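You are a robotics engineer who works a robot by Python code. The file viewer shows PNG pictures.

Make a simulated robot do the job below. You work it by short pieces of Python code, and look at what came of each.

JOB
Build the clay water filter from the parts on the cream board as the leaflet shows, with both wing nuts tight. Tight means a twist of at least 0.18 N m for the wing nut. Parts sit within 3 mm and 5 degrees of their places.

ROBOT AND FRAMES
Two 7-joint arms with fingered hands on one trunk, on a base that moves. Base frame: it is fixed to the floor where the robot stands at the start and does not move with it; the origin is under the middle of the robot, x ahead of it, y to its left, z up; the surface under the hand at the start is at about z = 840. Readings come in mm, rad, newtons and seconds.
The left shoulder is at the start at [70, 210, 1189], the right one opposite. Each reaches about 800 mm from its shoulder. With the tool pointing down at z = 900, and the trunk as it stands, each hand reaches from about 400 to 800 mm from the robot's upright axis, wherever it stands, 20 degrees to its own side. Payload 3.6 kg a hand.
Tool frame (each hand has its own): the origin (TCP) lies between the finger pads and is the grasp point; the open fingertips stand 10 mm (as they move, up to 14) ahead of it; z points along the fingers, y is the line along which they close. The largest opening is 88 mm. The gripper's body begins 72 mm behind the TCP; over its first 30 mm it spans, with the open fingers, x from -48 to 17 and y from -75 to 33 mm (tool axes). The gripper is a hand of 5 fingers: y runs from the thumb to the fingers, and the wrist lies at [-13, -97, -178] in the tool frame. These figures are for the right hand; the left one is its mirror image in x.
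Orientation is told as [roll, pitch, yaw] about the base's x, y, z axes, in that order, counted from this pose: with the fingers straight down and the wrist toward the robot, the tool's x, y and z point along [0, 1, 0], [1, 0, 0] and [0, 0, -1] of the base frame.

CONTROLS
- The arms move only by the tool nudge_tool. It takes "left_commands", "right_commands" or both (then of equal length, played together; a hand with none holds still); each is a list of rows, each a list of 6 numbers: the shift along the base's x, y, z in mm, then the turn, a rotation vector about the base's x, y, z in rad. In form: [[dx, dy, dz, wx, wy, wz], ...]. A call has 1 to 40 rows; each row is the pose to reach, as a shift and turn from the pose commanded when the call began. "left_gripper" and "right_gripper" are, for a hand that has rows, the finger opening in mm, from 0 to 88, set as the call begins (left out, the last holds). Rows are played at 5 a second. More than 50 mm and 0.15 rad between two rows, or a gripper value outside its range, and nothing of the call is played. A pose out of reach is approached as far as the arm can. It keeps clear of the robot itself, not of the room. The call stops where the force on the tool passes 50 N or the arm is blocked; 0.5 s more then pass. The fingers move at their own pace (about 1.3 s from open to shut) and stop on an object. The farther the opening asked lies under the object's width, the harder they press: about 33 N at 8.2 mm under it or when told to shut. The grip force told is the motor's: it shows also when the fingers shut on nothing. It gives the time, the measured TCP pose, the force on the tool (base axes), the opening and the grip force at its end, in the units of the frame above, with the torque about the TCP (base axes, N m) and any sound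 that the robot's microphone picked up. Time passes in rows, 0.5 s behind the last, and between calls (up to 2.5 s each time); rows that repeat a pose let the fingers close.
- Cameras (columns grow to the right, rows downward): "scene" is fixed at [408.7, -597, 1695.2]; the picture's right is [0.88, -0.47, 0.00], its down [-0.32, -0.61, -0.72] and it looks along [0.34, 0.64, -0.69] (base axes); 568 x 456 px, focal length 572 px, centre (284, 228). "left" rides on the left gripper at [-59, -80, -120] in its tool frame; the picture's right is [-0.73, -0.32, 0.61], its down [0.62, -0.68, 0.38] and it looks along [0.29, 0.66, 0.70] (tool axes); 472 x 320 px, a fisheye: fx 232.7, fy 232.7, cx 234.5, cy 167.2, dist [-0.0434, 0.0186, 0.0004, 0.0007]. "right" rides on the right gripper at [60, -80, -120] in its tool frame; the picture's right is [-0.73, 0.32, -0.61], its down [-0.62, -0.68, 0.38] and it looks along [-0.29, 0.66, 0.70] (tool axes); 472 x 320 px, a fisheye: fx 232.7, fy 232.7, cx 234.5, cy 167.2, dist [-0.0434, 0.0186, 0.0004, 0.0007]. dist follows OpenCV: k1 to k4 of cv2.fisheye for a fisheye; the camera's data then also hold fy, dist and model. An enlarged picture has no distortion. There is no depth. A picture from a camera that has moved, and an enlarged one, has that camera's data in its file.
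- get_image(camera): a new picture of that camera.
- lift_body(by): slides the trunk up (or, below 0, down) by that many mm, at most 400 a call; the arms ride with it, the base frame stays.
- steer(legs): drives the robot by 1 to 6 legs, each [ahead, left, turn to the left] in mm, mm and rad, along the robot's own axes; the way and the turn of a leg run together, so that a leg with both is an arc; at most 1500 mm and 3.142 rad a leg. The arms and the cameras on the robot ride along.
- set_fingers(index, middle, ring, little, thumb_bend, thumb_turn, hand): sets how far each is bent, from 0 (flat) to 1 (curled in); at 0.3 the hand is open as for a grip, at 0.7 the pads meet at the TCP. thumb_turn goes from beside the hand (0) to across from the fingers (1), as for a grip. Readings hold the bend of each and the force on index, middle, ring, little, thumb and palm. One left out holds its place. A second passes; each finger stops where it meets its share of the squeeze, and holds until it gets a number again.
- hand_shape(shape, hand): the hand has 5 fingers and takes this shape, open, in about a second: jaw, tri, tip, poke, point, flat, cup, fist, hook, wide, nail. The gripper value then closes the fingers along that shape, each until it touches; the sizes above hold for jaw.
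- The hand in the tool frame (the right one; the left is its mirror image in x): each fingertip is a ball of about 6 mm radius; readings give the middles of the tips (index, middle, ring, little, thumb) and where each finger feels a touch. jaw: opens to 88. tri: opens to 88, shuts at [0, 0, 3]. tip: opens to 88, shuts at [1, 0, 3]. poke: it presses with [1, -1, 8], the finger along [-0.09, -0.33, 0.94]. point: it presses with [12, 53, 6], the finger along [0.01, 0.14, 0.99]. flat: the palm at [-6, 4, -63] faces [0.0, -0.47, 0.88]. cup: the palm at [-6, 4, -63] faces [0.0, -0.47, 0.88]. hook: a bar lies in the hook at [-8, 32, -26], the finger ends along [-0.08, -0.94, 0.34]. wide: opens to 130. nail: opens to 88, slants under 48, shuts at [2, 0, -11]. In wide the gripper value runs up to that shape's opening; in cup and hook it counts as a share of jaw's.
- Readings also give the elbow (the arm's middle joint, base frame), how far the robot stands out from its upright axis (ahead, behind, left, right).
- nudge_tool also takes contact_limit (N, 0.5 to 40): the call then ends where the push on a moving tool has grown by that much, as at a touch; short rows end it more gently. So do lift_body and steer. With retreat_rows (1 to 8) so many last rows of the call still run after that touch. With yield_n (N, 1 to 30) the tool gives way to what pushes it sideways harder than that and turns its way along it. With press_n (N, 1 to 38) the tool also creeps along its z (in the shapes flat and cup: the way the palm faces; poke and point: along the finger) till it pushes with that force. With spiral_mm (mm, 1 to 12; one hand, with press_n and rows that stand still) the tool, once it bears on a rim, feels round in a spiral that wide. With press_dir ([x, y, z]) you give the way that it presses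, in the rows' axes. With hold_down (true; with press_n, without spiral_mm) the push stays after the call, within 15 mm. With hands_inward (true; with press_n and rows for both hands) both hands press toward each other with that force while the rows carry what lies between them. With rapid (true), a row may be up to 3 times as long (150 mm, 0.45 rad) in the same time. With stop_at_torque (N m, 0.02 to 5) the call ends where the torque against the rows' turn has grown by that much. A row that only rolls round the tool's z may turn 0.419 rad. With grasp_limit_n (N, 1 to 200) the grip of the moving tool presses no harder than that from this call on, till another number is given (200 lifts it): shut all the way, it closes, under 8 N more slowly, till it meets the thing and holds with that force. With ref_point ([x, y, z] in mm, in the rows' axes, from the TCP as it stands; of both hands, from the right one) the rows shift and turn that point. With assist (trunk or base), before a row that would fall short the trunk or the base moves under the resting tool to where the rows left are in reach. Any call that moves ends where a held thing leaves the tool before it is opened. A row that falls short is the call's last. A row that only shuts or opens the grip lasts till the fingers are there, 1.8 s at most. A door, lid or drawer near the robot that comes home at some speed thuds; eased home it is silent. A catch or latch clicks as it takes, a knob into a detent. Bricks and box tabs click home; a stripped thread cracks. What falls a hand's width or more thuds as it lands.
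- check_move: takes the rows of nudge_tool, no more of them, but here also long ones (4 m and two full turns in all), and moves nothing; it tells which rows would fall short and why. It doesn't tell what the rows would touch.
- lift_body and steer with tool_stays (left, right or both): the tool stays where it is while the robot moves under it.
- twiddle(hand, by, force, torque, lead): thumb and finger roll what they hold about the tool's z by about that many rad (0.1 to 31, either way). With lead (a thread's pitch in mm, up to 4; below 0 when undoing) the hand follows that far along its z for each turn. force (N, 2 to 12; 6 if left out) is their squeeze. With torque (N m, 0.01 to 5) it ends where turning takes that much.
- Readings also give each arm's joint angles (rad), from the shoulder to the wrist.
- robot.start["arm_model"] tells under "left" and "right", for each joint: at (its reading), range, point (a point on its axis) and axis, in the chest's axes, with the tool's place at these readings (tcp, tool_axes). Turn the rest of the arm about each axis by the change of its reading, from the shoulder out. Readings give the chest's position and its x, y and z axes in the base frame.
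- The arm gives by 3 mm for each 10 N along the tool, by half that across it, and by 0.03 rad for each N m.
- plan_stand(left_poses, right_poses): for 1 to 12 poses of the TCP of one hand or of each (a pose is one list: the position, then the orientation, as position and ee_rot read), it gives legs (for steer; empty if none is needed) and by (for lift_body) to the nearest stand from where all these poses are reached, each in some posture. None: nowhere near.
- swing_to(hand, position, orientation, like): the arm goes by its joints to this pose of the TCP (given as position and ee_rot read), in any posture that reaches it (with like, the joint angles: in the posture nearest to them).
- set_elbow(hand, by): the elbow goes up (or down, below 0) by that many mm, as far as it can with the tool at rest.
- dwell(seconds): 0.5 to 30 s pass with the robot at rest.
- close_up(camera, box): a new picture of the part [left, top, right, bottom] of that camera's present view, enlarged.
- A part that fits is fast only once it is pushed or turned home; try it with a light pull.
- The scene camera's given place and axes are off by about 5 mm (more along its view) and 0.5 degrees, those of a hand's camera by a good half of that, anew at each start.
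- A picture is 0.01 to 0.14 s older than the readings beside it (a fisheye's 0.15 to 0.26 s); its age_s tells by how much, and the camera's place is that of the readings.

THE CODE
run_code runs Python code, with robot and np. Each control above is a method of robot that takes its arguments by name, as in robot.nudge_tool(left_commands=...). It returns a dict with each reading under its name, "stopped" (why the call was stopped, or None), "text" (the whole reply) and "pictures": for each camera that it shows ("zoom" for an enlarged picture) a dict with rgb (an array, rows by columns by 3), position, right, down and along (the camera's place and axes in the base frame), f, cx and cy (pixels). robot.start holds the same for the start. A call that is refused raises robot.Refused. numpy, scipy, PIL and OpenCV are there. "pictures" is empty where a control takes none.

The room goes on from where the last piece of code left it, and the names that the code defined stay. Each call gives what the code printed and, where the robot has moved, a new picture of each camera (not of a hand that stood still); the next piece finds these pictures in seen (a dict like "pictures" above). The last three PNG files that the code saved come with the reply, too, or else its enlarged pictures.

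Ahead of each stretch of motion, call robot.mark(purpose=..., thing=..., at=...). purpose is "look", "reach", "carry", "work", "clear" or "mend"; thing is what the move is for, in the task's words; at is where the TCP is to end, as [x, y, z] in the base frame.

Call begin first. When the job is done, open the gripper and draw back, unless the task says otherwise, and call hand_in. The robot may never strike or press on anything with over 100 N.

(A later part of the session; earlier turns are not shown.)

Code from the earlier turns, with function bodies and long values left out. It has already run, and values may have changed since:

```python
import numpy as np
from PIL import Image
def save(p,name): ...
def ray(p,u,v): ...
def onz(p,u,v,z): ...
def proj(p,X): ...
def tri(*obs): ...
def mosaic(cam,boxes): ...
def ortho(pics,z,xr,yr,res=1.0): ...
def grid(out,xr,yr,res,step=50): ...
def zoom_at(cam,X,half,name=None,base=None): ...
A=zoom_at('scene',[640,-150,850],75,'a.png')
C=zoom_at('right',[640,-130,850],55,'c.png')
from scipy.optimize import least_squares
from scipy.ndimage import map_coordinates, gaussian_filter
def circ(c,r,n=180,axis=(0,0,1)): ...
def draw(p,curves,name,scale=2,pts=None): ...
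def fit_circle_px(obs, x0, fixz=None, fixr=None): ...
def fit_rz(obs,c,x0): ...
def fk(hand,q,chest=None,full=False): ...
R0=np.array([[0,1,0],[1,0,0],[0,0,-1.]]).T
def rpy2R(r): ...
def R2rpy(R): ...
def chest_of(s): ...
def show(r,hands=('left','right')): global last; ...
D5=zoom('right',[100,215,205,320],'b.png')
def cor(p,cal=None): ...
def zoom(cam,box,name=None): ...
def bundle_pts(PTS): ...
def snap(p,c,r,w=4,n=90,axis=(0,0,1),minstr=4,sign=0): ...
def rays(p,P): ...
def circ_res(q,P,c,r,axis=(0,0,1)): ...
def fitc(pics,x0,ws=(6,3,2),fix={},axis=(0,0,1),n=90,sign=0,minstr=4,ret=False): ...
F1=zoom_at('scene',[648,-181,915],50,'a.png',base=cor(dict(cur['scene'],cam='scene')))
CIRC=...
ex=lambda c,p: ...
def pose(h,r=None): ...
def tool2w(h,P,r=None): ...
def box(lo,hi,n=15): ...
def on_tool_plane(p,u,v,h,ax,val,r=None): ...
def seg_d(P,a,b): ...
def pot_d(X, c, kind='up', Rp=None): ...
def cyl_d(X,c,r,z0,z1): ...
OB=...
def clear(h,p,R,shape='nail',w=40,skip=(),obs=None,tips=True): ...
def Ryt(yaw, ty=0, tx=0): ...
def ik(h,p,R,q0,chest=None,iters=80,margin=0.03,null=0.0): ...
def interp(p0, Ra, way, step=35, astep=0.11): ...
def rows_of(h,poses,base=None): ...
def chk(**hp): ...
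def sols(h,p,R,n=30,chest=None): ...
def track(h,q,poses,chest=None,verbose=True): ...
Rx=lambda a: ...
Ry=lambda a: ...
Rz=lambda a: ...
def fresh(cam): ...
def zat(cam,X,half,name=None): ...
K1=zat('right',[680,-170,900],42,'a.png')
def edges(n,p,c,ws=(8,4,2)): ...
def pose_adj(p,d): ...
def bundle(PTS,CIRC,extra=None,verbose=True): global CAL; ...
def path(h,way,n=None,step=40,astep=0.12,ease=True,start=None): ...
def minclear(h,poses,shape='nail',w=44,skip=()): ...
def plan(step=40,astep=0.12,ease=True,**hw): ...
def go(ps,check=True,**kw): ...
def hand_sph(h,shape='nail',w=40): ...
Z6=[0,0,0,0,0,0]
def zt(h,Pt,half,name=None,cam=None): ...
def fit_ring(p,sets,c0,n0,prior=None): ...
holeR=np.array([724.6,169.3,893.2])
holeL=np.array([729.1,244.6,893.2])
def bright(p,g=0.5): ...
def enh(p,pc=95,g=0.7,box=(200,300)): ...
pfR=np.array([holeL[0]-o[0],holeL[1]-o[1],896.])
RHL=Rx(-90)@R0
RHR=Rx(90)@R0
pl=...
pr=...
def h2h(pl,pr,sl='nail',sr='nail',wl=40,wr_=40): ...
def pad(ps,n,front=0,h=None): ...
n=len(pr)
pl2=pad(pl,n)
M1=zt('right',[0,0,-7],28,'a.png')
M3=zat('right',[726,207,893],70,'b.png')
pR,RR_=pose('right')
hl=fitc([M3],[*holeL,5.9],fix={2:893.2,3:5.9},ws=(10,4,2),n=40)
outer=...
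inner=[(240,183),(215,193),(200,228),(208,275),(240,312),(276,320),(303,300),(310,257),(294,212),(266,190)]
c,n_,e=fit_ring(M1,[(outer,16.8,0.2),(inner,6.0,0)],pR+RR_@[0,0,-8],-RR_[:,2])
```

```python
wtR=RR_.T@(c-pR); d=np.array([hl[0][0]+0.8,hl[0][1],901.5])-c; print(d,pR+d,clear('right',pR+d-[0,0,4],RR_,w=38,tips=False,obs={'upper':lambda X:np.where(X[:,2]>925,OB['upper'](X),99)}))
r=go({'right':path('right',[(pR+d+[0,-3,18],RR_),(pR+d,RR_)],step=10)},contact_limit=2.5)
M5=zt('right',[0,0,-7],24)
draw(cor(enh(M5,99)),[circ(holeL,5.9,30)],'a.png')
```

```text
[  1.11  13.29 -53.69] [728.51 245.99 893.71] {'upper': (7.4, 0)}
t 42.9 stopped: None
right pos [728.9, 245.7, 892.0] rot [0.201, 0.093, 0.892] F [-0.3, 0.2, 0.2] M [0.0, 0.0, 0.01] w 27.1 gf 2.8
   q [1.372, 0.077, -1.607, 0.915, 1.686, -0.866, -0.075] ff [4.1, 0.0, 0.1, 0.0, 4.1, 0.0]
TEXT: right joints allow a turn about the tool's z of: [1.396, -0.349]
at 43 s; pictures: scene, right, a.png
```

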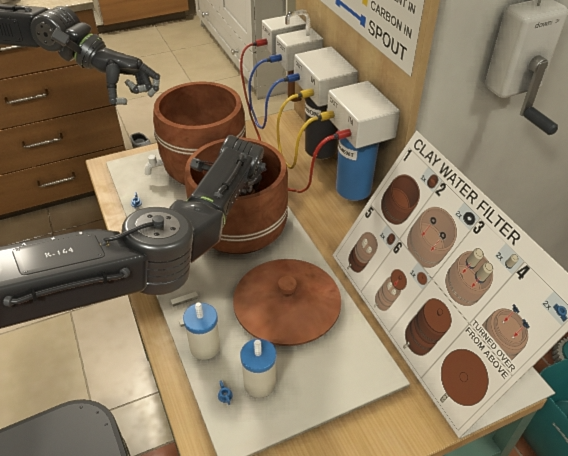

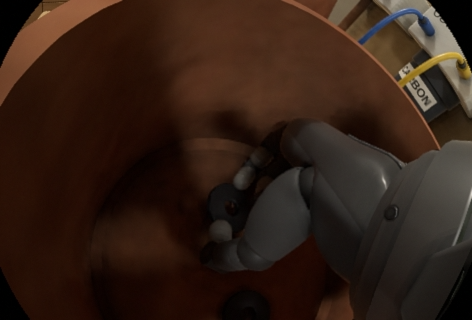

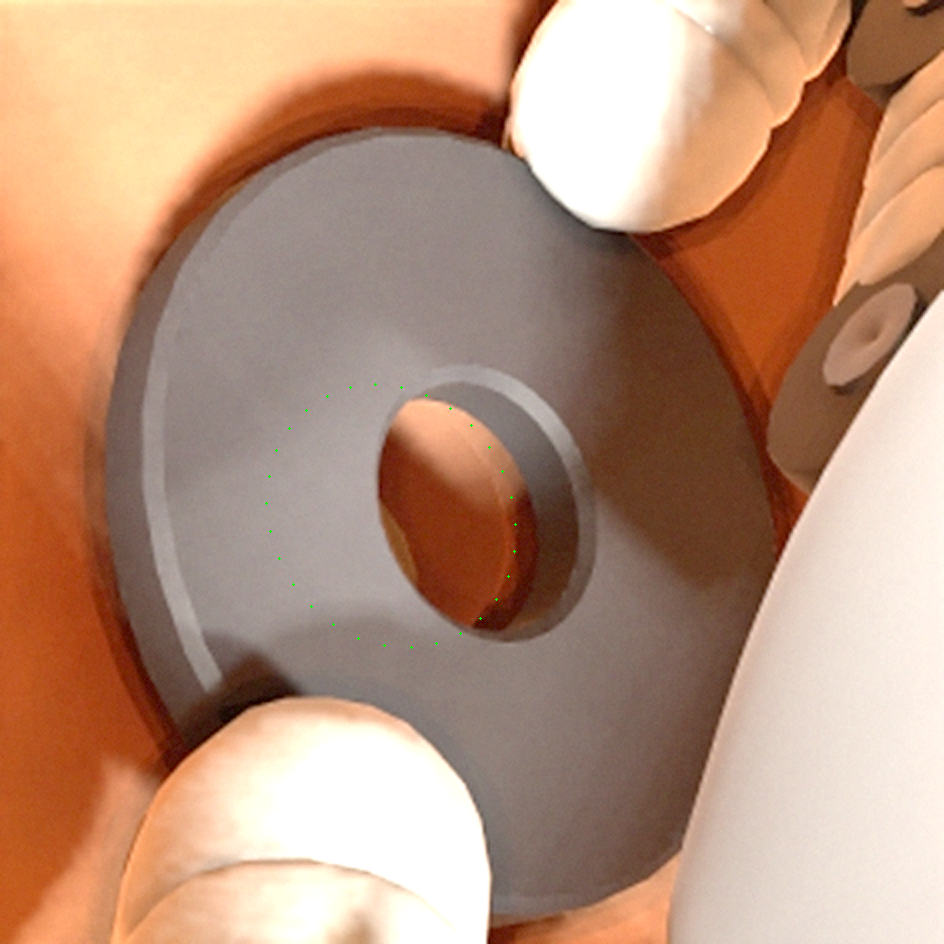

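```python
pR,RR_=pose('right')
hx,e=fit_circle_px([(cor(M5),np.array([(447,410),(478,448),(498,490),(508,540),(502,585),(478,620)])/2)],[*holeL,5.9],fixz=893.2,fixr=5.9);print(hx,e)
outer=np.array([(420,130),(330,145),(240,205),(175,300),(148,420),(158,550),(205,670),(500,912),(600,895),(680,845),(774,540),(740,400),(645,250)])/2
inner=np.array([(468,365),(410,382),(378,450),(385,540),(440,615),(510,642),(570,610),(596,535),(578,440),(525,382)])/2
c,n_,e=fit_ring(M5,[(outer,16.8,0.2),(inner,6.0,0)],pR+RR_@[0,0,-8],-RR_[:,2]);print(c,n_,e,'tool',RR_.T@(c-pR),RR_.T@n_,'bottom centre',c-3*n_)
print(tool2w('right',np.array(last['right_fingertips'])[[0,4]]))
```

```text
[728.74 244.41 893.2    5.9 ] 0.12577750110422445
[731.03 243.28 898.38] [ 0.22 -0.07  0.97] 0.10914877572430055 tool [-1.86 -1.14 -6.81] [-0.02 -0.01 -1.  ] bottom centre [730.37 243.49 895.46]
[[742.43 260.08 899.59]
 [716.01 229.35 905.68]]
at 43 s; pictures: none, as the robot has not moved
```

```python
r=robot.nudge_tool(right_commands=[[-0.5,1.1,0,0,0,0]]); show(r,['right'])
robot.mark(purpose='clear',thing='washer',at=[728,247,892])
r=robot.nudge_tool(right_commands=[Z6],right_gripper=38); show(r,['right'])
M5=zt('right',[0,0,-5],24)
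draw(cor(enh(M5,99)),[circ(holeL,5.9,30),circ(holeL+[0,0,3],17.1,60)],'a.png')
```

```text
t 43.5 stopped: None
right pos [728.1, 245.3, 892.9] rot [0.199, 0.093, 0.892] F [-0.1, 0.1, 0.5] M [0.01, 0.01, 0.0] w 27.1 gf 3.1
   q [1.372, 0.075, -1.607, 0.913, 1.684, -0.866, -0.075] ff [4.1, 0.0, 0.0, 0.0, 4.1, 0.1]
TEXT: right joints allow a turn about the tool's z of: [1.396, -0.349]
t 44.8 stopped: None
right pos [727.6, 245.3, 893.0] rot [0.199, 0.093, 0.892] F [-0.6, 0.3, -0.8] M [0.01, -0.01, 0.04] w 38.8 gf 0.0
   q [1.372, 0.079, -1.607, 0.918, 1.682, -0.864, -0.072] ff [0.1, 0.0, 0.1, 0.0, 0.0, 0.1]
TEXT: right joints allow a turn about the tool's z of: [1.396, -0.349]
at 45 s; pictures: scene, right, a.png
```

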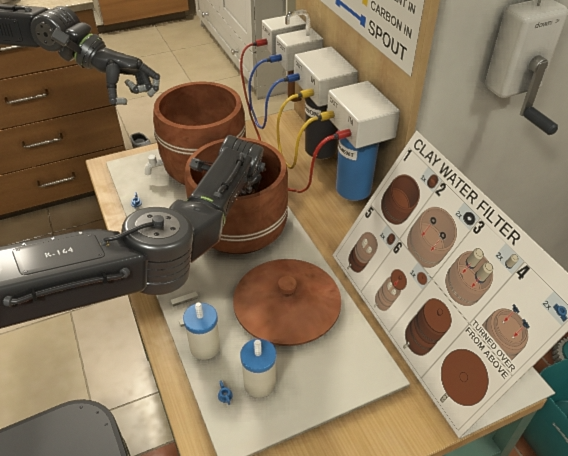

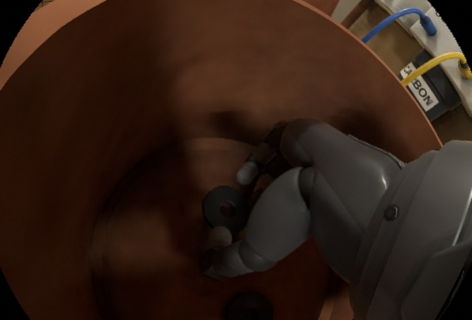

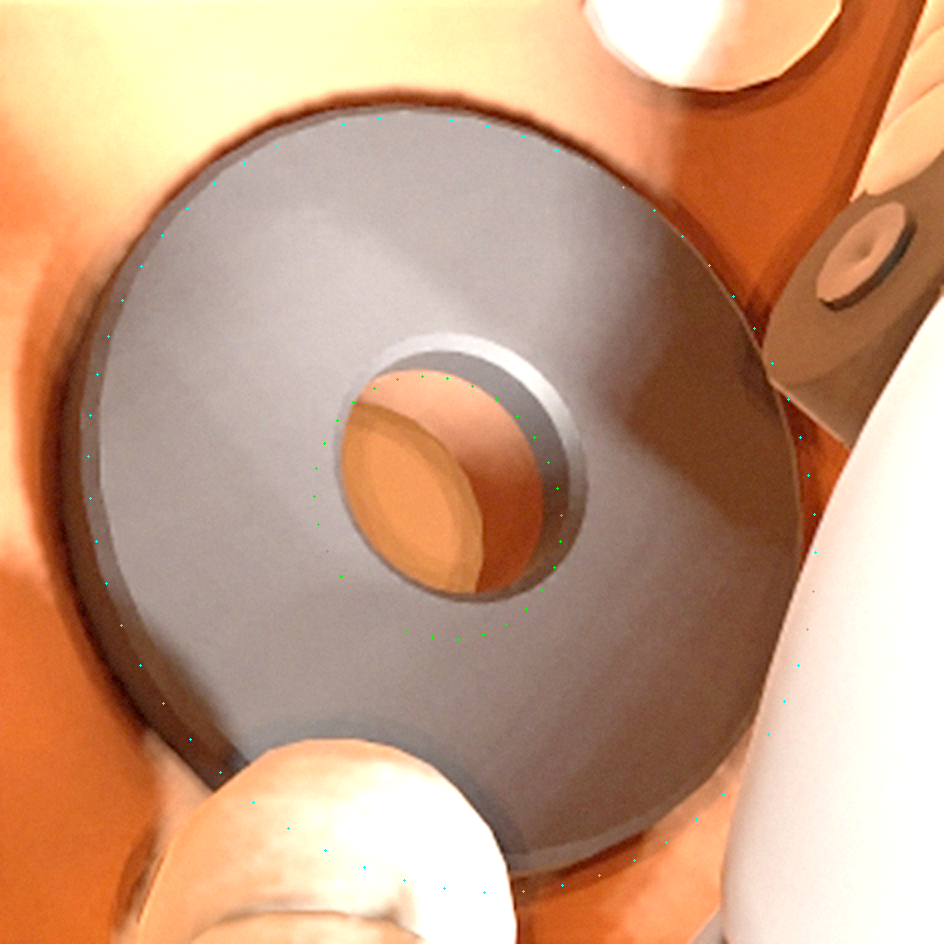

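```python
pR,RR_=pose('right')
cL=np.array([549.1,-42.1]); cR=np.array([651.5,-183.9])
pr=path('right',[(pR+[0,-1,10],RR_),(pR+[-3,-13,55],RR_),(pR+[-4,-15,130],RR_),([700,170,1065],Ryt(42,10,4)),([570,0,1060],Ryt(10)),([cL[0],cL[1]+2,1015],Ryt(0))],step=38)
print(len(pr),[minclear('right',[q],w=38)[0] for q in pr])
robot.mark(purpose='reach',thing='filter candle',at=[549,-40,933])
r=go({'right':pr})
r=robot.hand_shape(shape='tri',hand='right'); show(r,['right']); print(r['right_fingertips'],r['right_bend'])
G2=zt('right',[-10,0,-40],60,'a.png',cam='scene')
G3=zt('right',[-10,0,-40],50,'b.png',cam='left')
G4=zat('right',[549,-42,940],60,'c.png')
```

```text
16 [5.8, 15.8, 14.7, 27.7, 55.9, 65.0, 57.9, 58.2, 53.9, 66.1, 86.3, 106.1, 91.5, 70.7, 52.1, 43.7]
t 49.2 stopped: None
right pos [548.6, -39.6, 1014.9] rot [0.004, 0.001, -0.002] F [-0.4, -0.2, 0.5] M [0.02, -0.02, 0.0] w 38.8 gf 0.1
   q [1.89, 1.168, -1.902, 2.475, 0.976, -1.299, 1.412] ff [0.0, 0.1, 0.0, 0.0, 0.0, 0.0]
TEXT: right joints allow a turn about the tool's z of: [1.745, -2.793]
t 50.1 stopped: None
right pos [548.7, -39.5, 1014.8] rot [0.004, 0.001, 0.0] F [0.4, 0.2, 0.5] M [-0.01, 0.01, 0.0] w 79.2 gf 0.0
   q [1.89, 1.168, -1.902, 2.475, 0.976, -1.299, 1.412] ff [0.0, 0.0, 0.0, 0.1, 0.1, 0.0]
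[[6.2, 47.3, 3.5], [-8.5, 46.9, 4.4], [-20.3, -6.5, -45.5], [-31.1, -6.0, -52.1], [0.6, -49.5, 1.8]] [0.33, 0.34, 0.95, 0.96, 0.34, 0.98]
at 50 s; pictures: scene, right, a.png, b.png, c.png
```

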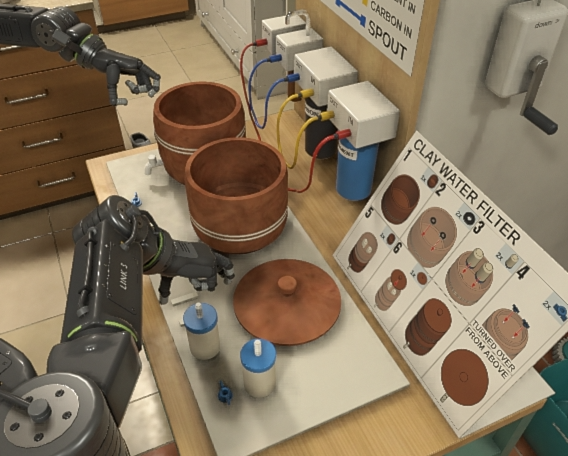

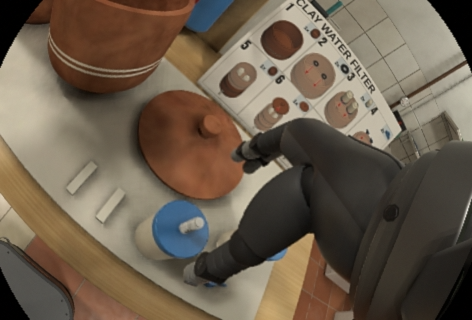

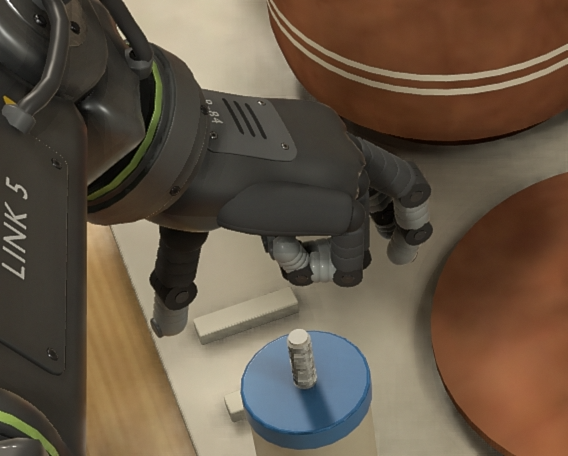

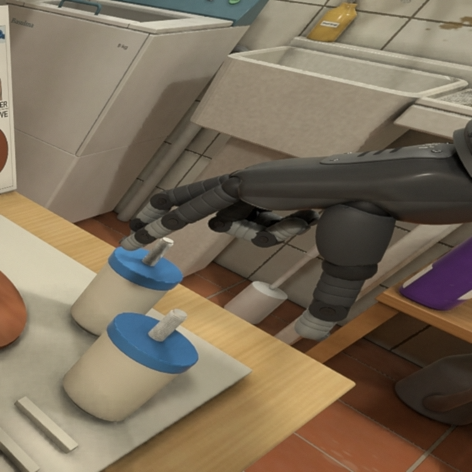

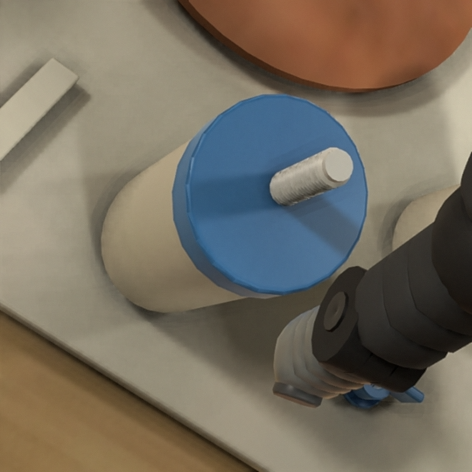

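```python
for n,(u,v,xx) in dict(rPIP=(217,224,-18),rPIPlow=(216,232,-20),rDIP=(262,238,-16),rDIPlow=(262,246,-18),iMCP=(233,183,10),palm=(290,209,5)).items():
    print(n,on_tool_plane(G3,u,v,'right',0,xx))
c=CIRC['capL'][1];print(c,fitc([G4],c,fix={2:c[2],3:c[3]},ws=(10,4,2)))
```

```text
rPIP [-18.    23.36 -30.87]
rPIPlow [-20.    20.86 -24.5 ]
rDIP [-16.     0.54 -35.  ]
rDIPlow [-18.    -2.34 -29.27]
iMCP [ 10.    28.45 -70.09]
palm [  5.    -0.17 -65.85]
[549.14 -42.06 948.33  27.1 ] (array([549.56, -40.68, 948.33,  27.1 ]), [(74, 0.12)])
at 50 s; pictures: none, as the robot has not moved
```

```python
robot.mark(purpose='reach',thing='filter candle',at=[550,-40,930])
r=go({'right':path('right',[([550.2,-40.3,930],Ryt(0))],step=22)},right_gripper=74)
r=robot.nudge_tool(right_commands=[Z6],right_gripper=0,grasp_limit_n=20); show(r,['right']); print(r['right_fingertips'])
G4=zat('right',[549,-42,930],70,'a.png')
c=CIRC['capL'][1];print(c,fitc([G4],c,fix={2:c[2],3:c[3]},ws=(10,4,2)))
G2=zat('scene',[549,-42,915],55,'b.png')
```

```text
t 52.1 stopped: None
right pos [551.3, -41.1, 928.7] rot [0.002, 0.001, -0.002] F [0.3, -0.3, 0.0] M [-0.01, 0.01, -0.03] w 75.1 gf 0.1
   q [1.667, 1.127, -2.03, 2.419, 0.635, -1.197, 1.541] ff [0.1, 0.0, 0.1, 0.1, 0.0, 0.0]
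TEXT: right joints allow a turn about the tool's z of: [1.571, -4.014]
t 53.9 stopped: None
right pos [551.2, -41.1, 928.4] rot [0.004, 0.001, -0.002] F [-0.1, -0.3, 0.2] M [-0.01, 0.04, 0.0] w 43.8 gf 19.7
   q [1.665, 1.127, -2.03, 2.419, 0.634, -1.197, 1.541] ff [8.3, 8.3, 0.0, 0.0, 16.7, 0.0]
TEXT: right joints allow a turn about the tool's z of: [1.571, -4.014]
[[8.0, 25.3, 3.1], [-6.5, 27.4, 3.1], [-21.2, -4.9, -49.3], [-30.1, -6.8, -54.4], [-0.1, -31.3, 3.4]]
[549.14 -42.06 948.33  27.1 ] (array([547.9 , -41.76, 948.33,  27.1 ]), [(32, 0.15)])
at 54 s; pictures: scene, right, a.png, b.png
```

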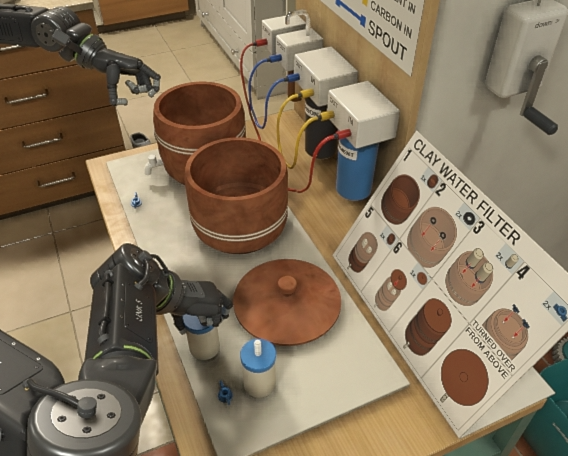

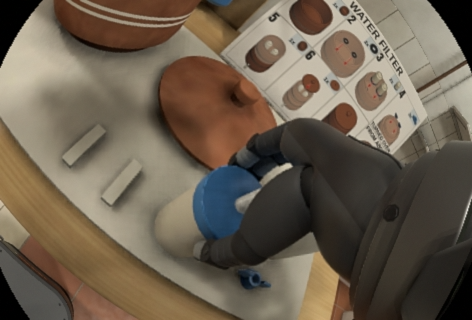

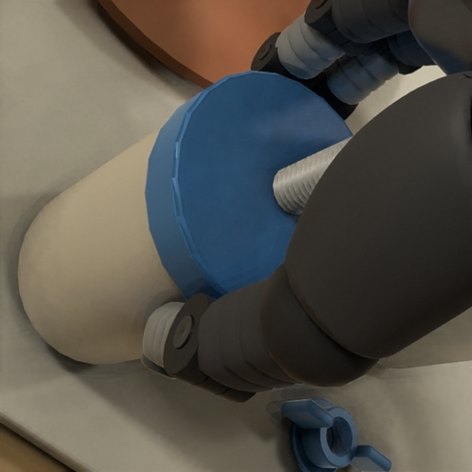

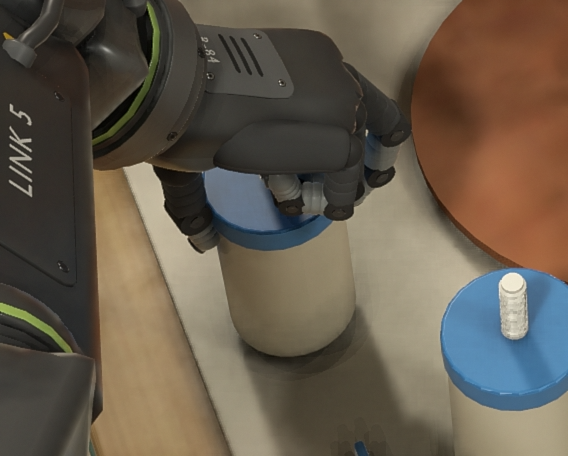

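```python
robot.mark(purpose='carry',thing='filter candle',at=[580,110,1110])
r=robot.hand_shape(shape='tri',hand='left'); show(r,['left']); print(r['left_fingertips'])
pR,RR_=pose('right')
HO=np.array([580,110,1110.])
pr=path('right',[(pR+[0,0,30],RR_),(pR+[0,5,100],Rx(15)@R0),(HO+[-10,-50,-15],Rx(60)@R0),(HO,RHR)],step=36)
pl=path('left',[(HO+[0,130,0],RHL)],n=len(pr))
print(len(pr),h2h(pl,pr,'nail','nail',80,50))
r=go({'left':pl,'right':pr},left_gripper=74)
```

```text
t 54.8 stopped: None
left pos [600.8, 349.9, 1108.6] rot [-0.778, -0.127, -0.126] F [-0.2, -0.1, -0.8] M [0.02, -0.03, -0.01] w 78.5 gf 0.1
   q [1.77, 1.435, -1.707, 2.175, 1.763, -0.548, 0.766] ff [0.0, 0.0, 0.1, 0.0, 0.0, 0.0]
[[-5.9, 49.5, 2.4], [7.8, 47.1, 3.5], [20.5, -5.3, -46.7], [30.6, -6.5, -52.8], [-0.6, -49.2, 2.2]]
16 [323, 323, 330, 338, 341, 325, 302, 279, 255, 232, 213, 194, 176, 158, 146, 140]
t 58.8 stopped: None
left pos [579.7, 240.0, 1109.5] rot [-1.573, 0.008, 0.002] F [-0.5, 0.5, -0.4] M [0.0, -0.02, 0.05] w 73.8 gf 0.2
   q [1.408, 1.26, -1.728, 2.302, 1.986, 0.246, 0.925] ff [0.0, 0.0, 0.0, 0.0, 0.0, 0.0]
right pos [579.9, 110.2, 1109.9] rot [1.566, 0.001, 0.0] F [-0.8, 0.8, -1.1] M [-0.01, -0.01, 0.0] w 39.7 gf 19.7
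   q [0.789, 1.112, -1.03, 2.314, 0.115, -0.19, 2.66] ff [9.8, 10.8, 0.1, 0.0, 20.4, 0.0]
TEXT: left joints allow a turn about the tool's z of: [2.094, -2.618] | right joints allow a turn about the tool's z of: [2.618, -2.269]
at 59 s; pictures: scene, right, left
```

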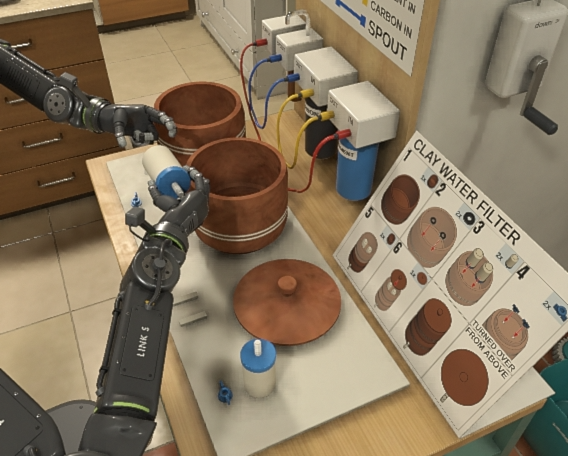

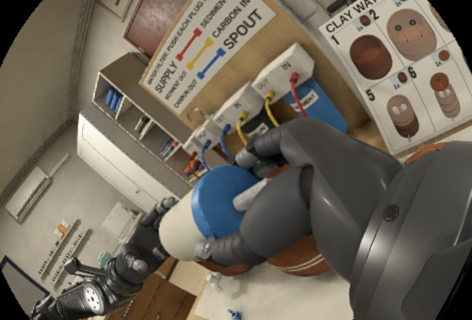

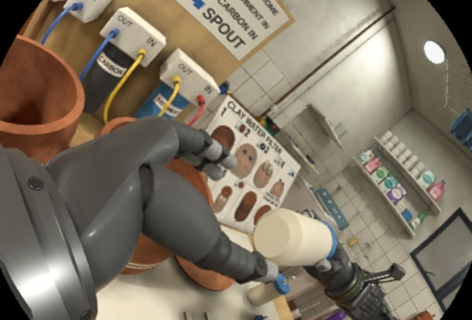

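```python
CP=dict(rb=25.0,rc=27.0,L=95.0,hc=12.0)
def cand_pts(c,a,o,CP=CP,parts=('body','face','stem','dome')):
    # returns contour points and points 0.5 mm outward
    a=a/np.linalg.norm(a); v=o-c; vp=v-(v@a)*a; D=np.linalg.norm(vp); e1=vp/D; e2=np.cross(a,e1); P=[];T=[];lab=[]
    def line(r,ss,l):
        al=np.arccos(min(r/D,0.999))
        for sg in (1,-1):
            u=np.cos(al)*e1+sg*np.sin(al)*e2
            for s in ss: P.append(c+s*a+r*u);T.append(a);lab.append(l)
    if 'body' in parts: line(CP['rb'],np.linspace(18,80,16),0)
    if 'stem' in parts: line(4.9,np.linspace(-26,-4,6),2)
    if 'face' in parts:
        front=(v@a)<0
        for t in np.linspace(0,2*np.pi,48,endpoint=False):
            u=np.cos(t)*e1+np.sin(t)*e2; tg=np.cross(a,u)
            if front or np.cos(t)>CP['rc']/D+0.1: P.append(c+(CP['rc']-0.2)*u+0.2*a);T.append(tg);lab.append(1)
            if np.cos(t)>CP['rc']/D+0.2: P.append(c+CP['hc']*a+(CP['rc']-0.1)*u);T.append(tg);lab.append(3)
    return np.array(P),np.array(T),np.array(lab)
def snap_pts(p,P,T,w,minstr=5):
    q=cor(p); im=p.setdefault('_g',gaussian_filter(np.asarray(p['rgb']).astype(float),(0.8,0.8,0))); H,W=im.shape[:2]
    a=proj(q,P); t=proj(q,P+0.3*T)-a; nr=np.stack([t[:,1],-t[:,0]],1); nr/=np.linalg.norm(nr,axis=1)[:,None]+1e-9
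    s=np.arange(-w-1,w+1.01,0.25); idx=[];out=[]
    for i in range(len(P)):
        Q=a[i]+np.outer(s,nr[i])
        if Q.min()<1 or Q[:,0].max()>W-2 or Q[:,1].max()>H-2: continue
        pr=np.stack([map_coordinates(im[...,k],[Q[:,1],Q[:,0]],order=1) for k in range(3)],1)
        g=np.linalg.norm(pr[4:]-pr[:-4],axis=1); j=int(np.argmax(g))
        if g[j]<minstr or j<2 or j>len(g)-3: continue
        lo=max(j-4,0);hi=min(j+5,len(g)); ww=np.maximum(g[lo:hi]-0.6*g[j],0)
        idx.append(i);out.append(a[i]+nr[i]*((s[2:-2][lo:hi]*ww).sum()/ww.sum()))
    return np.array(idx,int),np.array(out).reshape(-1,2)
def fit_candle(pics,c0,a0,ws=(14,8,4,2.5),parts=('body','face','stem'),free_r=False,name=None,prior=None):
    a0=np.array(a0,float)/np.linalg.norm(a0);e1=np.cross(a0,[0.3,0.5,0.8]);e1/=np.linalg.norm(e1);e2=np.cross(a0,e1)
    x=np.r_[c0,0,0,CP['rb'],CP['hc']]; af=lambda x:(a0+x[3]/100*e1+x[4]/100*e2)/np.linalg.norm(a0+x[3]/100*e1+x[4]/100*e2)
    Q=[cor(p) for p in pics]; cp=lambda x:dict(CP,rb=x[5],hc=x[6])
    for w in ws:
        obs=[]
        for p,q in zip(pics,Q):
            P,T,lab=cand_pts(x[:3],af(x),q['position'],cp(x),parts); idx,uv=snap_pts(p,P,T,w)
            a=af(x); e1_=np.cross(a,e2);e1_/=np.linalg.norm(e1_); B_=np.stack([e1_,np.cross(a,e1_),a],1)
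            obs.append((q,((P-x[:3])@B_)[idx],(T@B_)[idx],lab[idx],rays(q,uv)[1],uv))
        xs=x.copy()
        def res(y):
            a=af(y); e1_=np.cross(a,e2);e1_/=np.linalg.norm(e1_); B_=np.stack([e1_,np.cross(a,e1_),a],1); out=[]
            for q,Pl,Tl,lab,d,uv in obs:
                Pl=Pl.copy(); Pl[lab==0,:2]*=y[5]/xs[5]; Pl[lab==3,2]+=y[6]-xs[6]
                X=y[:3]+Pl@B_.T; nn=np.cross(Tl@B_.T,d); nn/=np.linalg.norm(nn,axis=1)[:,None]
                out.append(((X-q['position'])*nn).sum(1))
            k=0.01 if free_r else 30
            out.append([(y[5]-CP['rb'])*k,(y[6]-CP['hc'])*k]); out.append((y[:3]-c0)*0.02); out.append(y[3:5]*0.02)
            return np.concatenate(out)
        s=least_squares(res,x,loss='cauchy',f_scale=0.4 if w>4 else 0.25); x=s.x
    if name:
        ims=[]
        for p,q,o in zip(pics,Q,obs):
            P,T,lab=cand_pts(x[:3],af(x),q['position'],cp(x),parts)
            draw(q,[P,circ(x[:3]-30*af(x),4.5,16,af(x)),circ(x[:3]+95*af(x),15,30,af(x))],'_t.png',scale=1); ims.append(np.pad(np.array(Image.open('_t.png')),((0,472-np.asarray(p['rgb']).shape[0]),(0,0),(0,0))))
        Image.fromarray(np.concatenate(ims,1)).save(name)
    print('candle fit: inliers',int((np.abs(s.fun)<0.4).sum()),'of',len(s.fun),'rb,hc',x[5:])
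    return x[:3],af(x)
print(fit_candle([F1,D5,K1,A,C],np.array([*cR,948.3]),[0,0,-1],ws=(6,4,2.5),free_r=True))
pR,RR_=pose('right'); c0=pR+RR_@[-0.7,-3,-19.5]
Q1=zat('scene',c0+[0,35,0],45);Q2=zat('left',c0+[0,55,0],55);Q3=zat('right',c0+[0,30,0],70)
cc,ca=fit_candle([Q1,Q2,Q3],c0,[0,1,0],name='a.png');print(cc,ca,c0)
```

```text
candle fit: inliers 350 of 493 rb,hc [25.92 11.5 ]
(array([ 651.31, -184.  ,  949.06]), array([ 0.,  0., -1.]))
candle fit: inliers 133 of 161 rb,hc [25.58 12.  ]
[ 577.68   94.65 1109.65] [-0.    1.   -0.09] [ 576.9   90.7 1109.3]
at 59 s; pictures: _t.png, a.png
```

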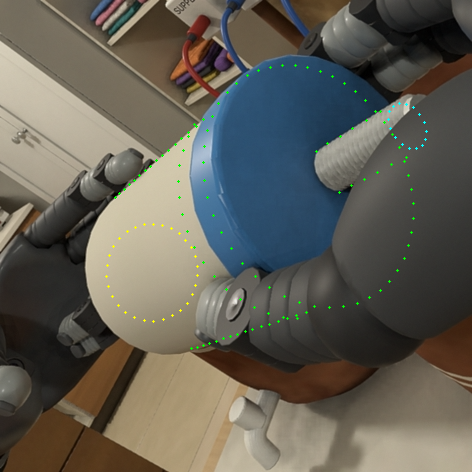

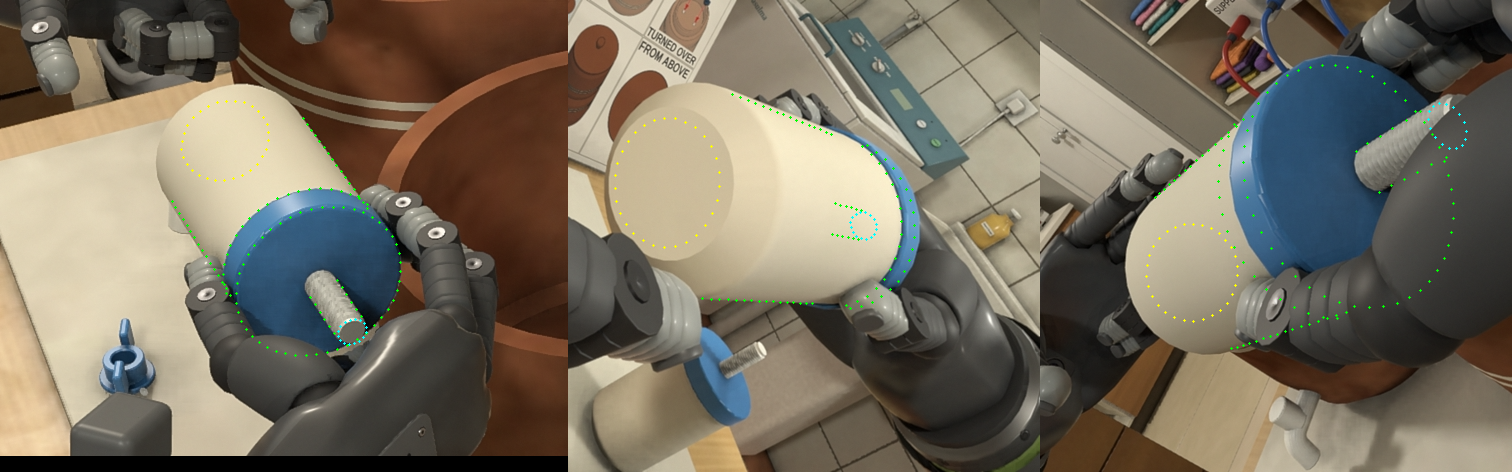

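```python
CP.update(rb=25.9,hc=11.5)
cc,ca=fit_candle([Q1,Q2,Q3],np.array([577.3,92,1110]),[0,1,-0.08],ws=(16,12,8,4,2.5),name='a.png');print(cc,ca,c0)
```

```text
candle fit: inliers 122 of 164 rb,hc [25.9 11.5]
[ 577.67   94.99 1109.55] [-0.01  1.   -0.09] [ 576.9   90.7 1109.3]
at 59 s; pictures: _t.png, a.png
```

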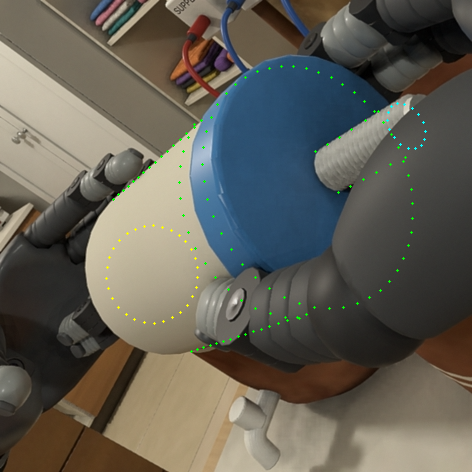

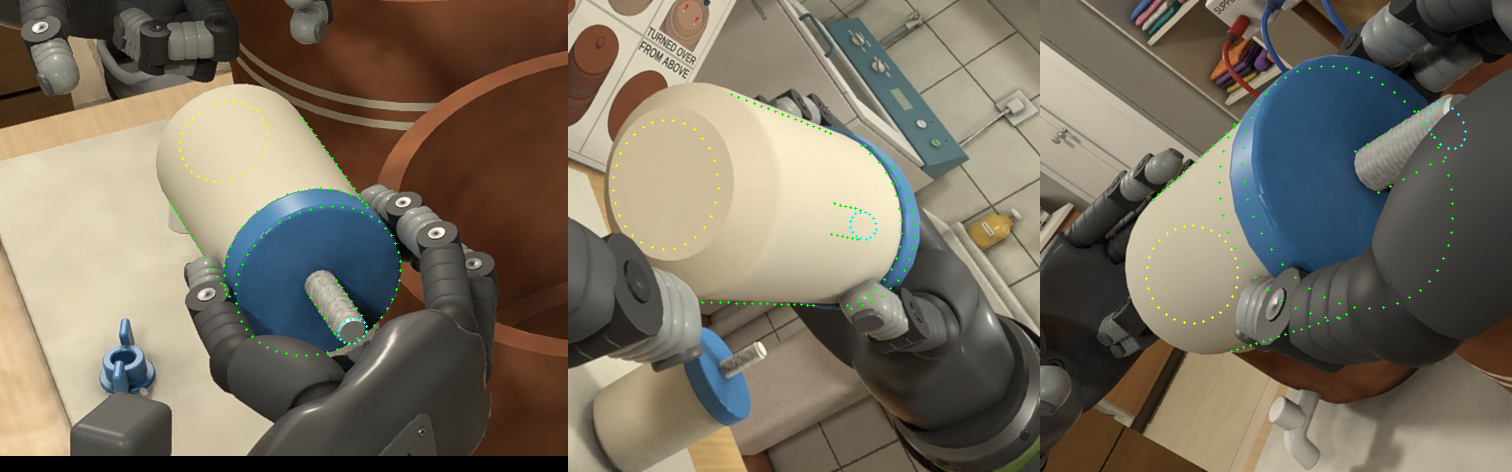

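```python
print('scene',fit_candle([Q1],cc,ca,ws=(6,4,2.5)))
print('right',fit_candle([Q3],np.array([577,91,1111.5]),ca,ws=(14,8,4,2.5),name='a.png',parts=('body','face')))
print('left',fit_candle([Q2],cc,ca,ws=(14,8,4,2.5),parts=('body',)))
dome=[(104,107),(140,120),(163,160),(163,205),(140,247),(100,260),(62,240),(42,195),(46,150),(72,117)]
print(fit_ring(Q2,[(dome,18.2,0)],cc+95*ca,ca))
for rr in (17,18,19): print(rr,fit_ring(Q2,[(dome,rr,0)],cc+95*ca,ca))
print('stem base',tri((cor(Q1),317,283),(cor(Q3),333,171)),'stem tip',onz(cor(Q1),351,332,1112))
```

```text
candle fit: inliers 82 of 103 rb,hc [25.9 11.5]
scene (array([ 576.76,   91.55, 1112.34]), array([-0.01,  1.  , -0.09]))
candle fit: inliers 56 of 61 rb,hc [25.9 11.5]
right (array([ 577.44,   88.75, 1110.58]), array([-0.03,  1.  , -0.09]))
candle fit: inliers 39 of 39 rb,hc [25.9 11.5]
left (array([ 577.63,   95.12, 1110.85]), array([-0. ,  1. , -0.1]))
(array([ 578.75,  184.6 , 1100.22]), array([-0.05,  0.99, -0.11]), np.float64(0.13250438505240206))
17 (array([ 573.82,  195.96, 1104.73]), array([-0.05,  0.99, -0.1 ]), np.float64(0.12357818924348409))
18 (array([ 577.93,  186.49, 1100.98]), array([-0.05,  0.99, -0.11]), np.float64(0.13101328448608981))
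19 (array([ 582.03,  177.03, 1097.22]), array([-0.05,  0.99, -0.11]), np.float64(0.13848281563798762))
stem base (array([ 576.95,   90.8 , 1110.69]), [1.84, 1.84]) stem tip [ 577.55   65.04 1112.  ]
at 59 s; pictures: _t.png, a.png
```

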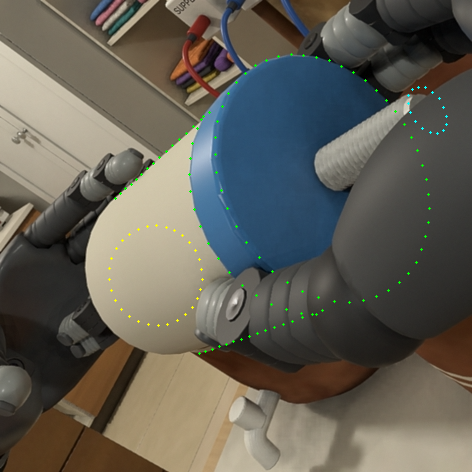

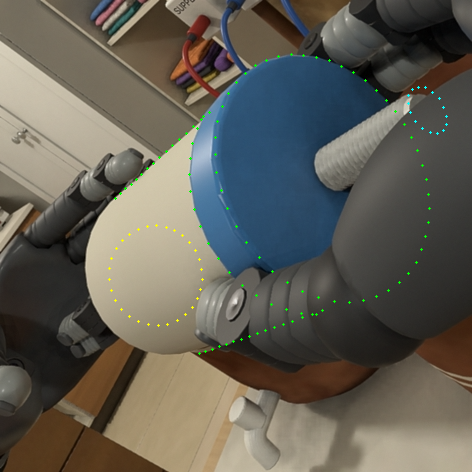

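```python
def frame(z,yhint):
    z=np.array(z,float);z/=np.linalg.norm(z); y=np.array(yhint,float);y=y-(y@z)*z;y/=np.linalg.norm(y); return np.stack([np.cross(y,z),y,z],1)
ca=np.array([-0.012,0.995,-0.093]);ca/=np.linalg.norm(ca); cc=np.array([577.6,90.8,1111.0])
Rl=frame(-ca,[1,0,0]); dome=cc+95*ca; pl_=dome-Rl@[0.7,-2.8,-20]
print(pl_)
robot.mark(purpose='reach',thing='filter candle',at=[float(v) for v in pl_])
r=go({'left':path('left',[(pl_+ca*36,Rl),(pl_,Rl)],step=16)},contact_limit=5)
r=robot.nudge_tool(left_commands=[Z6],left_gripper=0,grasp_limit_n=28); show(r); print(r['left_fingertips'])
Q2=zt('left',[0,0,40],70,'a.png')
```

```text
[ 579.5   165.57 1104.71]
t 62.7 stopped: None
left pos [578.5, 163.9, 1105.7] rot [-1.667, -0.003, 0.009] F [0.5, -0.9, 0.5] M [0.01, 0.01, -0.01] w 73.8 gf 0.0
   q [1.421, 0.979, -1.822, 2.288, 2.248, 0.534, 0.661] ff [0.1, 0.1, 0.1, 0.0, 0.0, 0.0]
TEXT: left joints allow a turn about the tool's z of: [2.618, -2.967]
t 64.9 stopped: None
left pos [578.3, 164.0, 1105.7] rot [-1.665, -0.001, 0.005] F [-2.5, -0.3, -0.3] M [-0.01, 0.04, -0.06] w 37.0 gf 27.8
   q [1.422, 0.981, -1.822, 2.288, 2.25, 0.529, 0.661] ff [13.0, 13.4, 0.0, 0.0, 27.8, 0.2]
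right pos [580.5, 109.1, 1109.1] rot [1.566, 0.001, -0.002] F [1.5, 1.0, -1.5] M [-0.03, -0.01, -0.03] w 39.7 gf 20.0
   q [0.791, 1.108, -1.03, 2.313, 0.115, -0.192, 2.658] ff [10.4, 11.4, 0.0, 0.0, 19.6, 0.1]
TEXT: left joints allow a turn about the tool's z of: [2.618, -2.967]
[[-7.9, 24.6, 2.7], [6.8, 25.8, 3.0], [20.7, -5.9, -51.3], [30.1, -7.6, -57.8], [-0.8, -30.5, 3.0]]
at 65 s; pictures: scene, left, a.png
```

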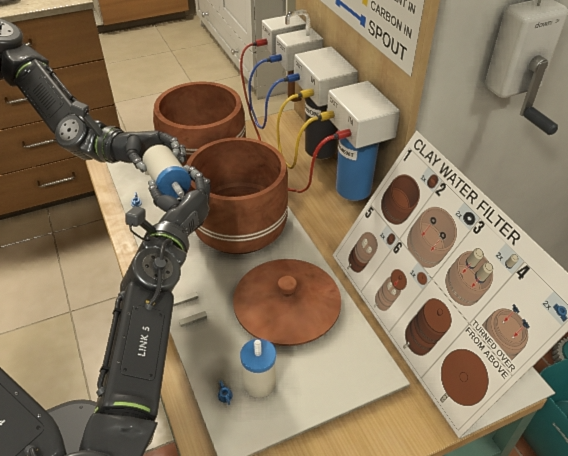

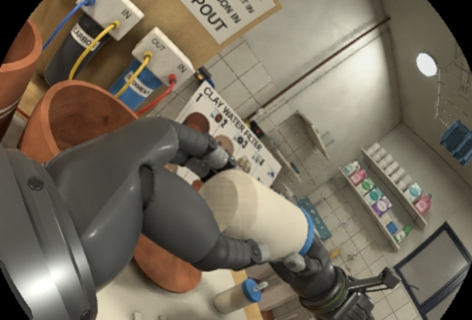

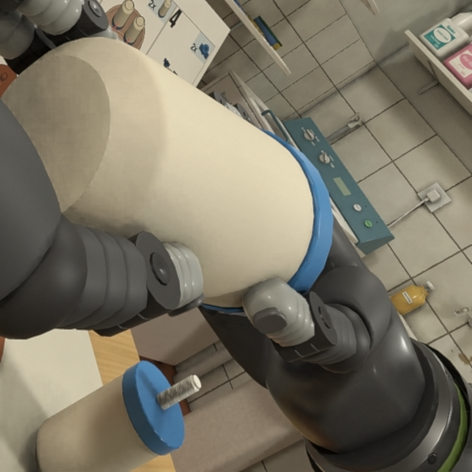

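```python
_hs=hand_sph
def hand_sph(h,shape='nail',w=40):
    if shape!='tri': return _hs(h,shape,w)
    s=list(_hs('right','nail',w)[:37])
    s+=[[0,-35,-70,14],[0,-w*0.1-34,-50,12],[0,-w*0.3-24,-22,10],[0,-w/2-6,3,7]]
    for x in (8,-8): s+=[[x,27,-66,11],[x,30+w*0.25,-35,9],[x,12+w*0.45,-13,8],[x,w/2+6,3,7]]
    for x,dz in ((-22,0),(-38,-5)): s+=[[x,22,-62+dz,10],[x,22,-33+dz,9],[x,0,-36+dz,9]]
    s=np.array(s,float)
    if h=='left': s[:,0]*=-1
    return s
robot.mark(purpose='clear',thing='filter candle',at=[580,30,1109])
pR,RR_=pose('right')
r=robot.nudge_tool(right_commands=[Z6],right_gripper=74); show(r)
ct=np.array([0.7,-2.8,0])
for yaw in (30,15,0,-15,-30,-45,-60,-75,-90):
    R=Ryt(yaw); pL=holeL+[0,0,78]-R@ct; pRr=holeR+[0,0,78]-R@ct
    print(yaw,clear('left',pL,R,'tri',62)['upper'],clear('left',pRr,R,'tri',62,obs={'u':OB['upper'],'c':lambda X:cyl_d(X,holeL,26,893,991)}))
```

```text
t 66.6 stopped: None
left pos [578.7, 164.2, 1105.5] rot [-1.664, -0.003, 0.007] F [0.3, -0.2, -0.5] M [0.05, -0.01, 0.02] w 36.5 gf 27.6
   q [1.422, 0.981, -1.824, 2.288, 2.251, 0.531, 0.66] ff [13.7, 15.0, 0.0, 0.0, 28.4, 0.0]
right pos [580.2, 109.1, 1109.4] rot [1.568, 0.003, 0.0] F [0.7, -0.6, 0.8] M [0.04, -0.01, 0.03] w 75.4 gf 0.1
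   q [0.791, 1.11, -1.028, 2.313, 0.115, -0.19, 2.66] ff [0.0, 0.0, 0.0, 0.1, 0.0, 0.1]
TEXT: right joints allow a turn about the tool's z of: [2.618, -2.269]
30 (-5.9, 53) {'u': (8.4, 39), 'c': (9.8, 53)}
15 (-5.2, 53) {'u': (13.6, 39), 'c': (11.0, 53)}
0 (-3.0, 53) {'u': (11.5, 42), 'c': (15.4, 54)}
-15 (0.5, 53) {'u': (4.7, 42), 'c': (16.8, 54)}
-30 (4.6, 54) {'u': (-1.0, 42), 'c': (21.1, 54)}
-45 (6.7, 39) {'u': (-5.3, 42), 'c': (22.1, 39)}
-60 (3.1, 39) {'u': (-8.3, 42), 'c': (12.3, 39)}
-75 (0.8, 39) {'u': (-9.9, 42), 'c': (4.3, 39)}
-90 (-0.2, 39) {'u': (-10.0, 42), 'c': (0.1, 39)}
at 67 s; pictures: scene, right
```

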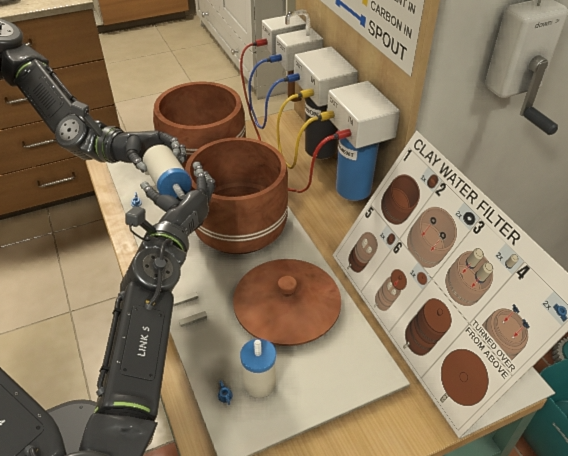

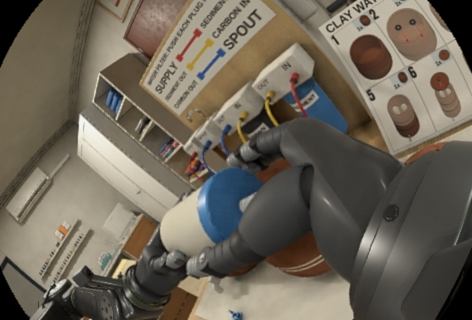

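```python
pR,RR_=pose('right'); p,R=pose('left')
RI=Ryt(-42); hov=holeL+[0,0,0]-RI@ct; hov[2]=1140
pr=path('right',[(pR+[0,-80,0],RR_),([610,-90,1085],Rx(45)@R0),([651.5,-180,1040],Ryt(0)),([652.6,-182.7,1000],Ryt(0))],step=38)
pl=path('left',[(p+[0,30,10],R),([650,235,1150],Rx(-45)@Ryt(-15)),(hov,RI)],n=len(pr)-2)
pl=pad(pl,len(pr),front=2,h='left')
print(len(pr),h2h(pl,pr,'tri','tri',50,74))
tip=np.array([pp+RR_i@[0.7,-2.8,105] for pp,RR_i in pl]); print(OB['upper'](tip).round(),OB['lower'](tip).round())
print([minclear('right',[q],'tri',74)[0] for q in pr])
robot.mark(purpose='carry',thing='filter candle',at=[float(v) for v in hov])
r=go({'left':pl,'right':pr})
p,R=pose('left'); c0=p+R@[0.7,-2.8,74]
Q1=zat('scene',c0+[0,0,25],45);Q2=zat('left',c0+[0,0,45],65)
cc,ca=fit_candle([Q1,Q2],c0,[0,0,1],name='a.png');print(cc,ca,c0)
```

```text
19 [55, 90, 142, 180, 207, 230, 250, 268, 284, 301, 317, 333, 348, 361, 357, 351, 345, 350, 352]
[154. 154. 149. 142. 133. 122. 110.  97.  84.  72.  62.  55.  52.  53.  56.  62.  65.  63.  58.  54.] [324. 324. 308. 294. 283. 270. 257. 243. 229. 214. 199. 186. 173. 160. 146. 132. 119. 105.  97.  93.]
[81.6, 79.8, 85.9, 91.3, 97.4, 106.2, 109.7, 105.9, 104.3, 102.5, 100.2, 96.4, 87.5, 80.5, 74.7, 68.7, 58.6, 40.1, 33.5]
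Traceback (most recent call last):
  File "code67", line 11, in <module>
    r=go({'left':pl,'right':pr})
  File "code30", line 32, in go
    c=robot.check_move(**a)
Refused: give rows for one hand, or as many for the one as for the other
at 67 s; pictures: none, as the robot has not moved
```

```python
def even(**ps):
    n=max(len(v) for v in ps.values()); return {h:pad(v,n) for h,v in ps.items()}
r=go(even(left=pl,right=pr))
p,R=pose('left'); c0=p+R@[0.7,-2.8,74]
Q1=zat('scene',c0+[0,0,25],45);Q2=zat('left',c0+[0,0,45],65)
cc,ca=fit_candle([Q1,Q2],c0,[0,0,1],name='a.png');print(cc,ca,c0)
```

```text
t 72.8 stopped: None
left pos [731.5, 244.0, 1140.6] rot [-0.001, -0.003, -0.733] F [-0.2, -0.1, -1.4] M [-0.02, -0.01, 0.05] w 35.7 gf 27.9
   q [2.199, 0.52, -2.133, 1.466, 2.112, -0.787, 0.03] ff [13.9, 13.5, 0.0, 0.1, 27.6, 0.0]
right pos [652.4, -181.3, 1001.7] rot [0.001, 0.003, 0.003] F [-0.2, 0.6, -0.2] M [-0.02, 0.01, 0.0] w 75.4 gf 0.0
   q [0.885, 1.257, -0.796, 1.965, 1.052, -1.218, 0.646] ff [0.1, 0.0, 0.0, 0.0, 0.1, 0.1]
TEXT: left joints allow a turn about the tool's z of: [0.873, -1.745] | right joints allow a turn about the tool's z of: [0.349, -1.396]
candle fit: inliers 87 of 125 rb,hc [25.9 11.5]
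[ 730.45  245.92 1070.55] [0.01 0.   1.  ] [ 730.    246.19 1066.59]
at 73 s; pictures: scene, right, left, _t.png, a.png
```

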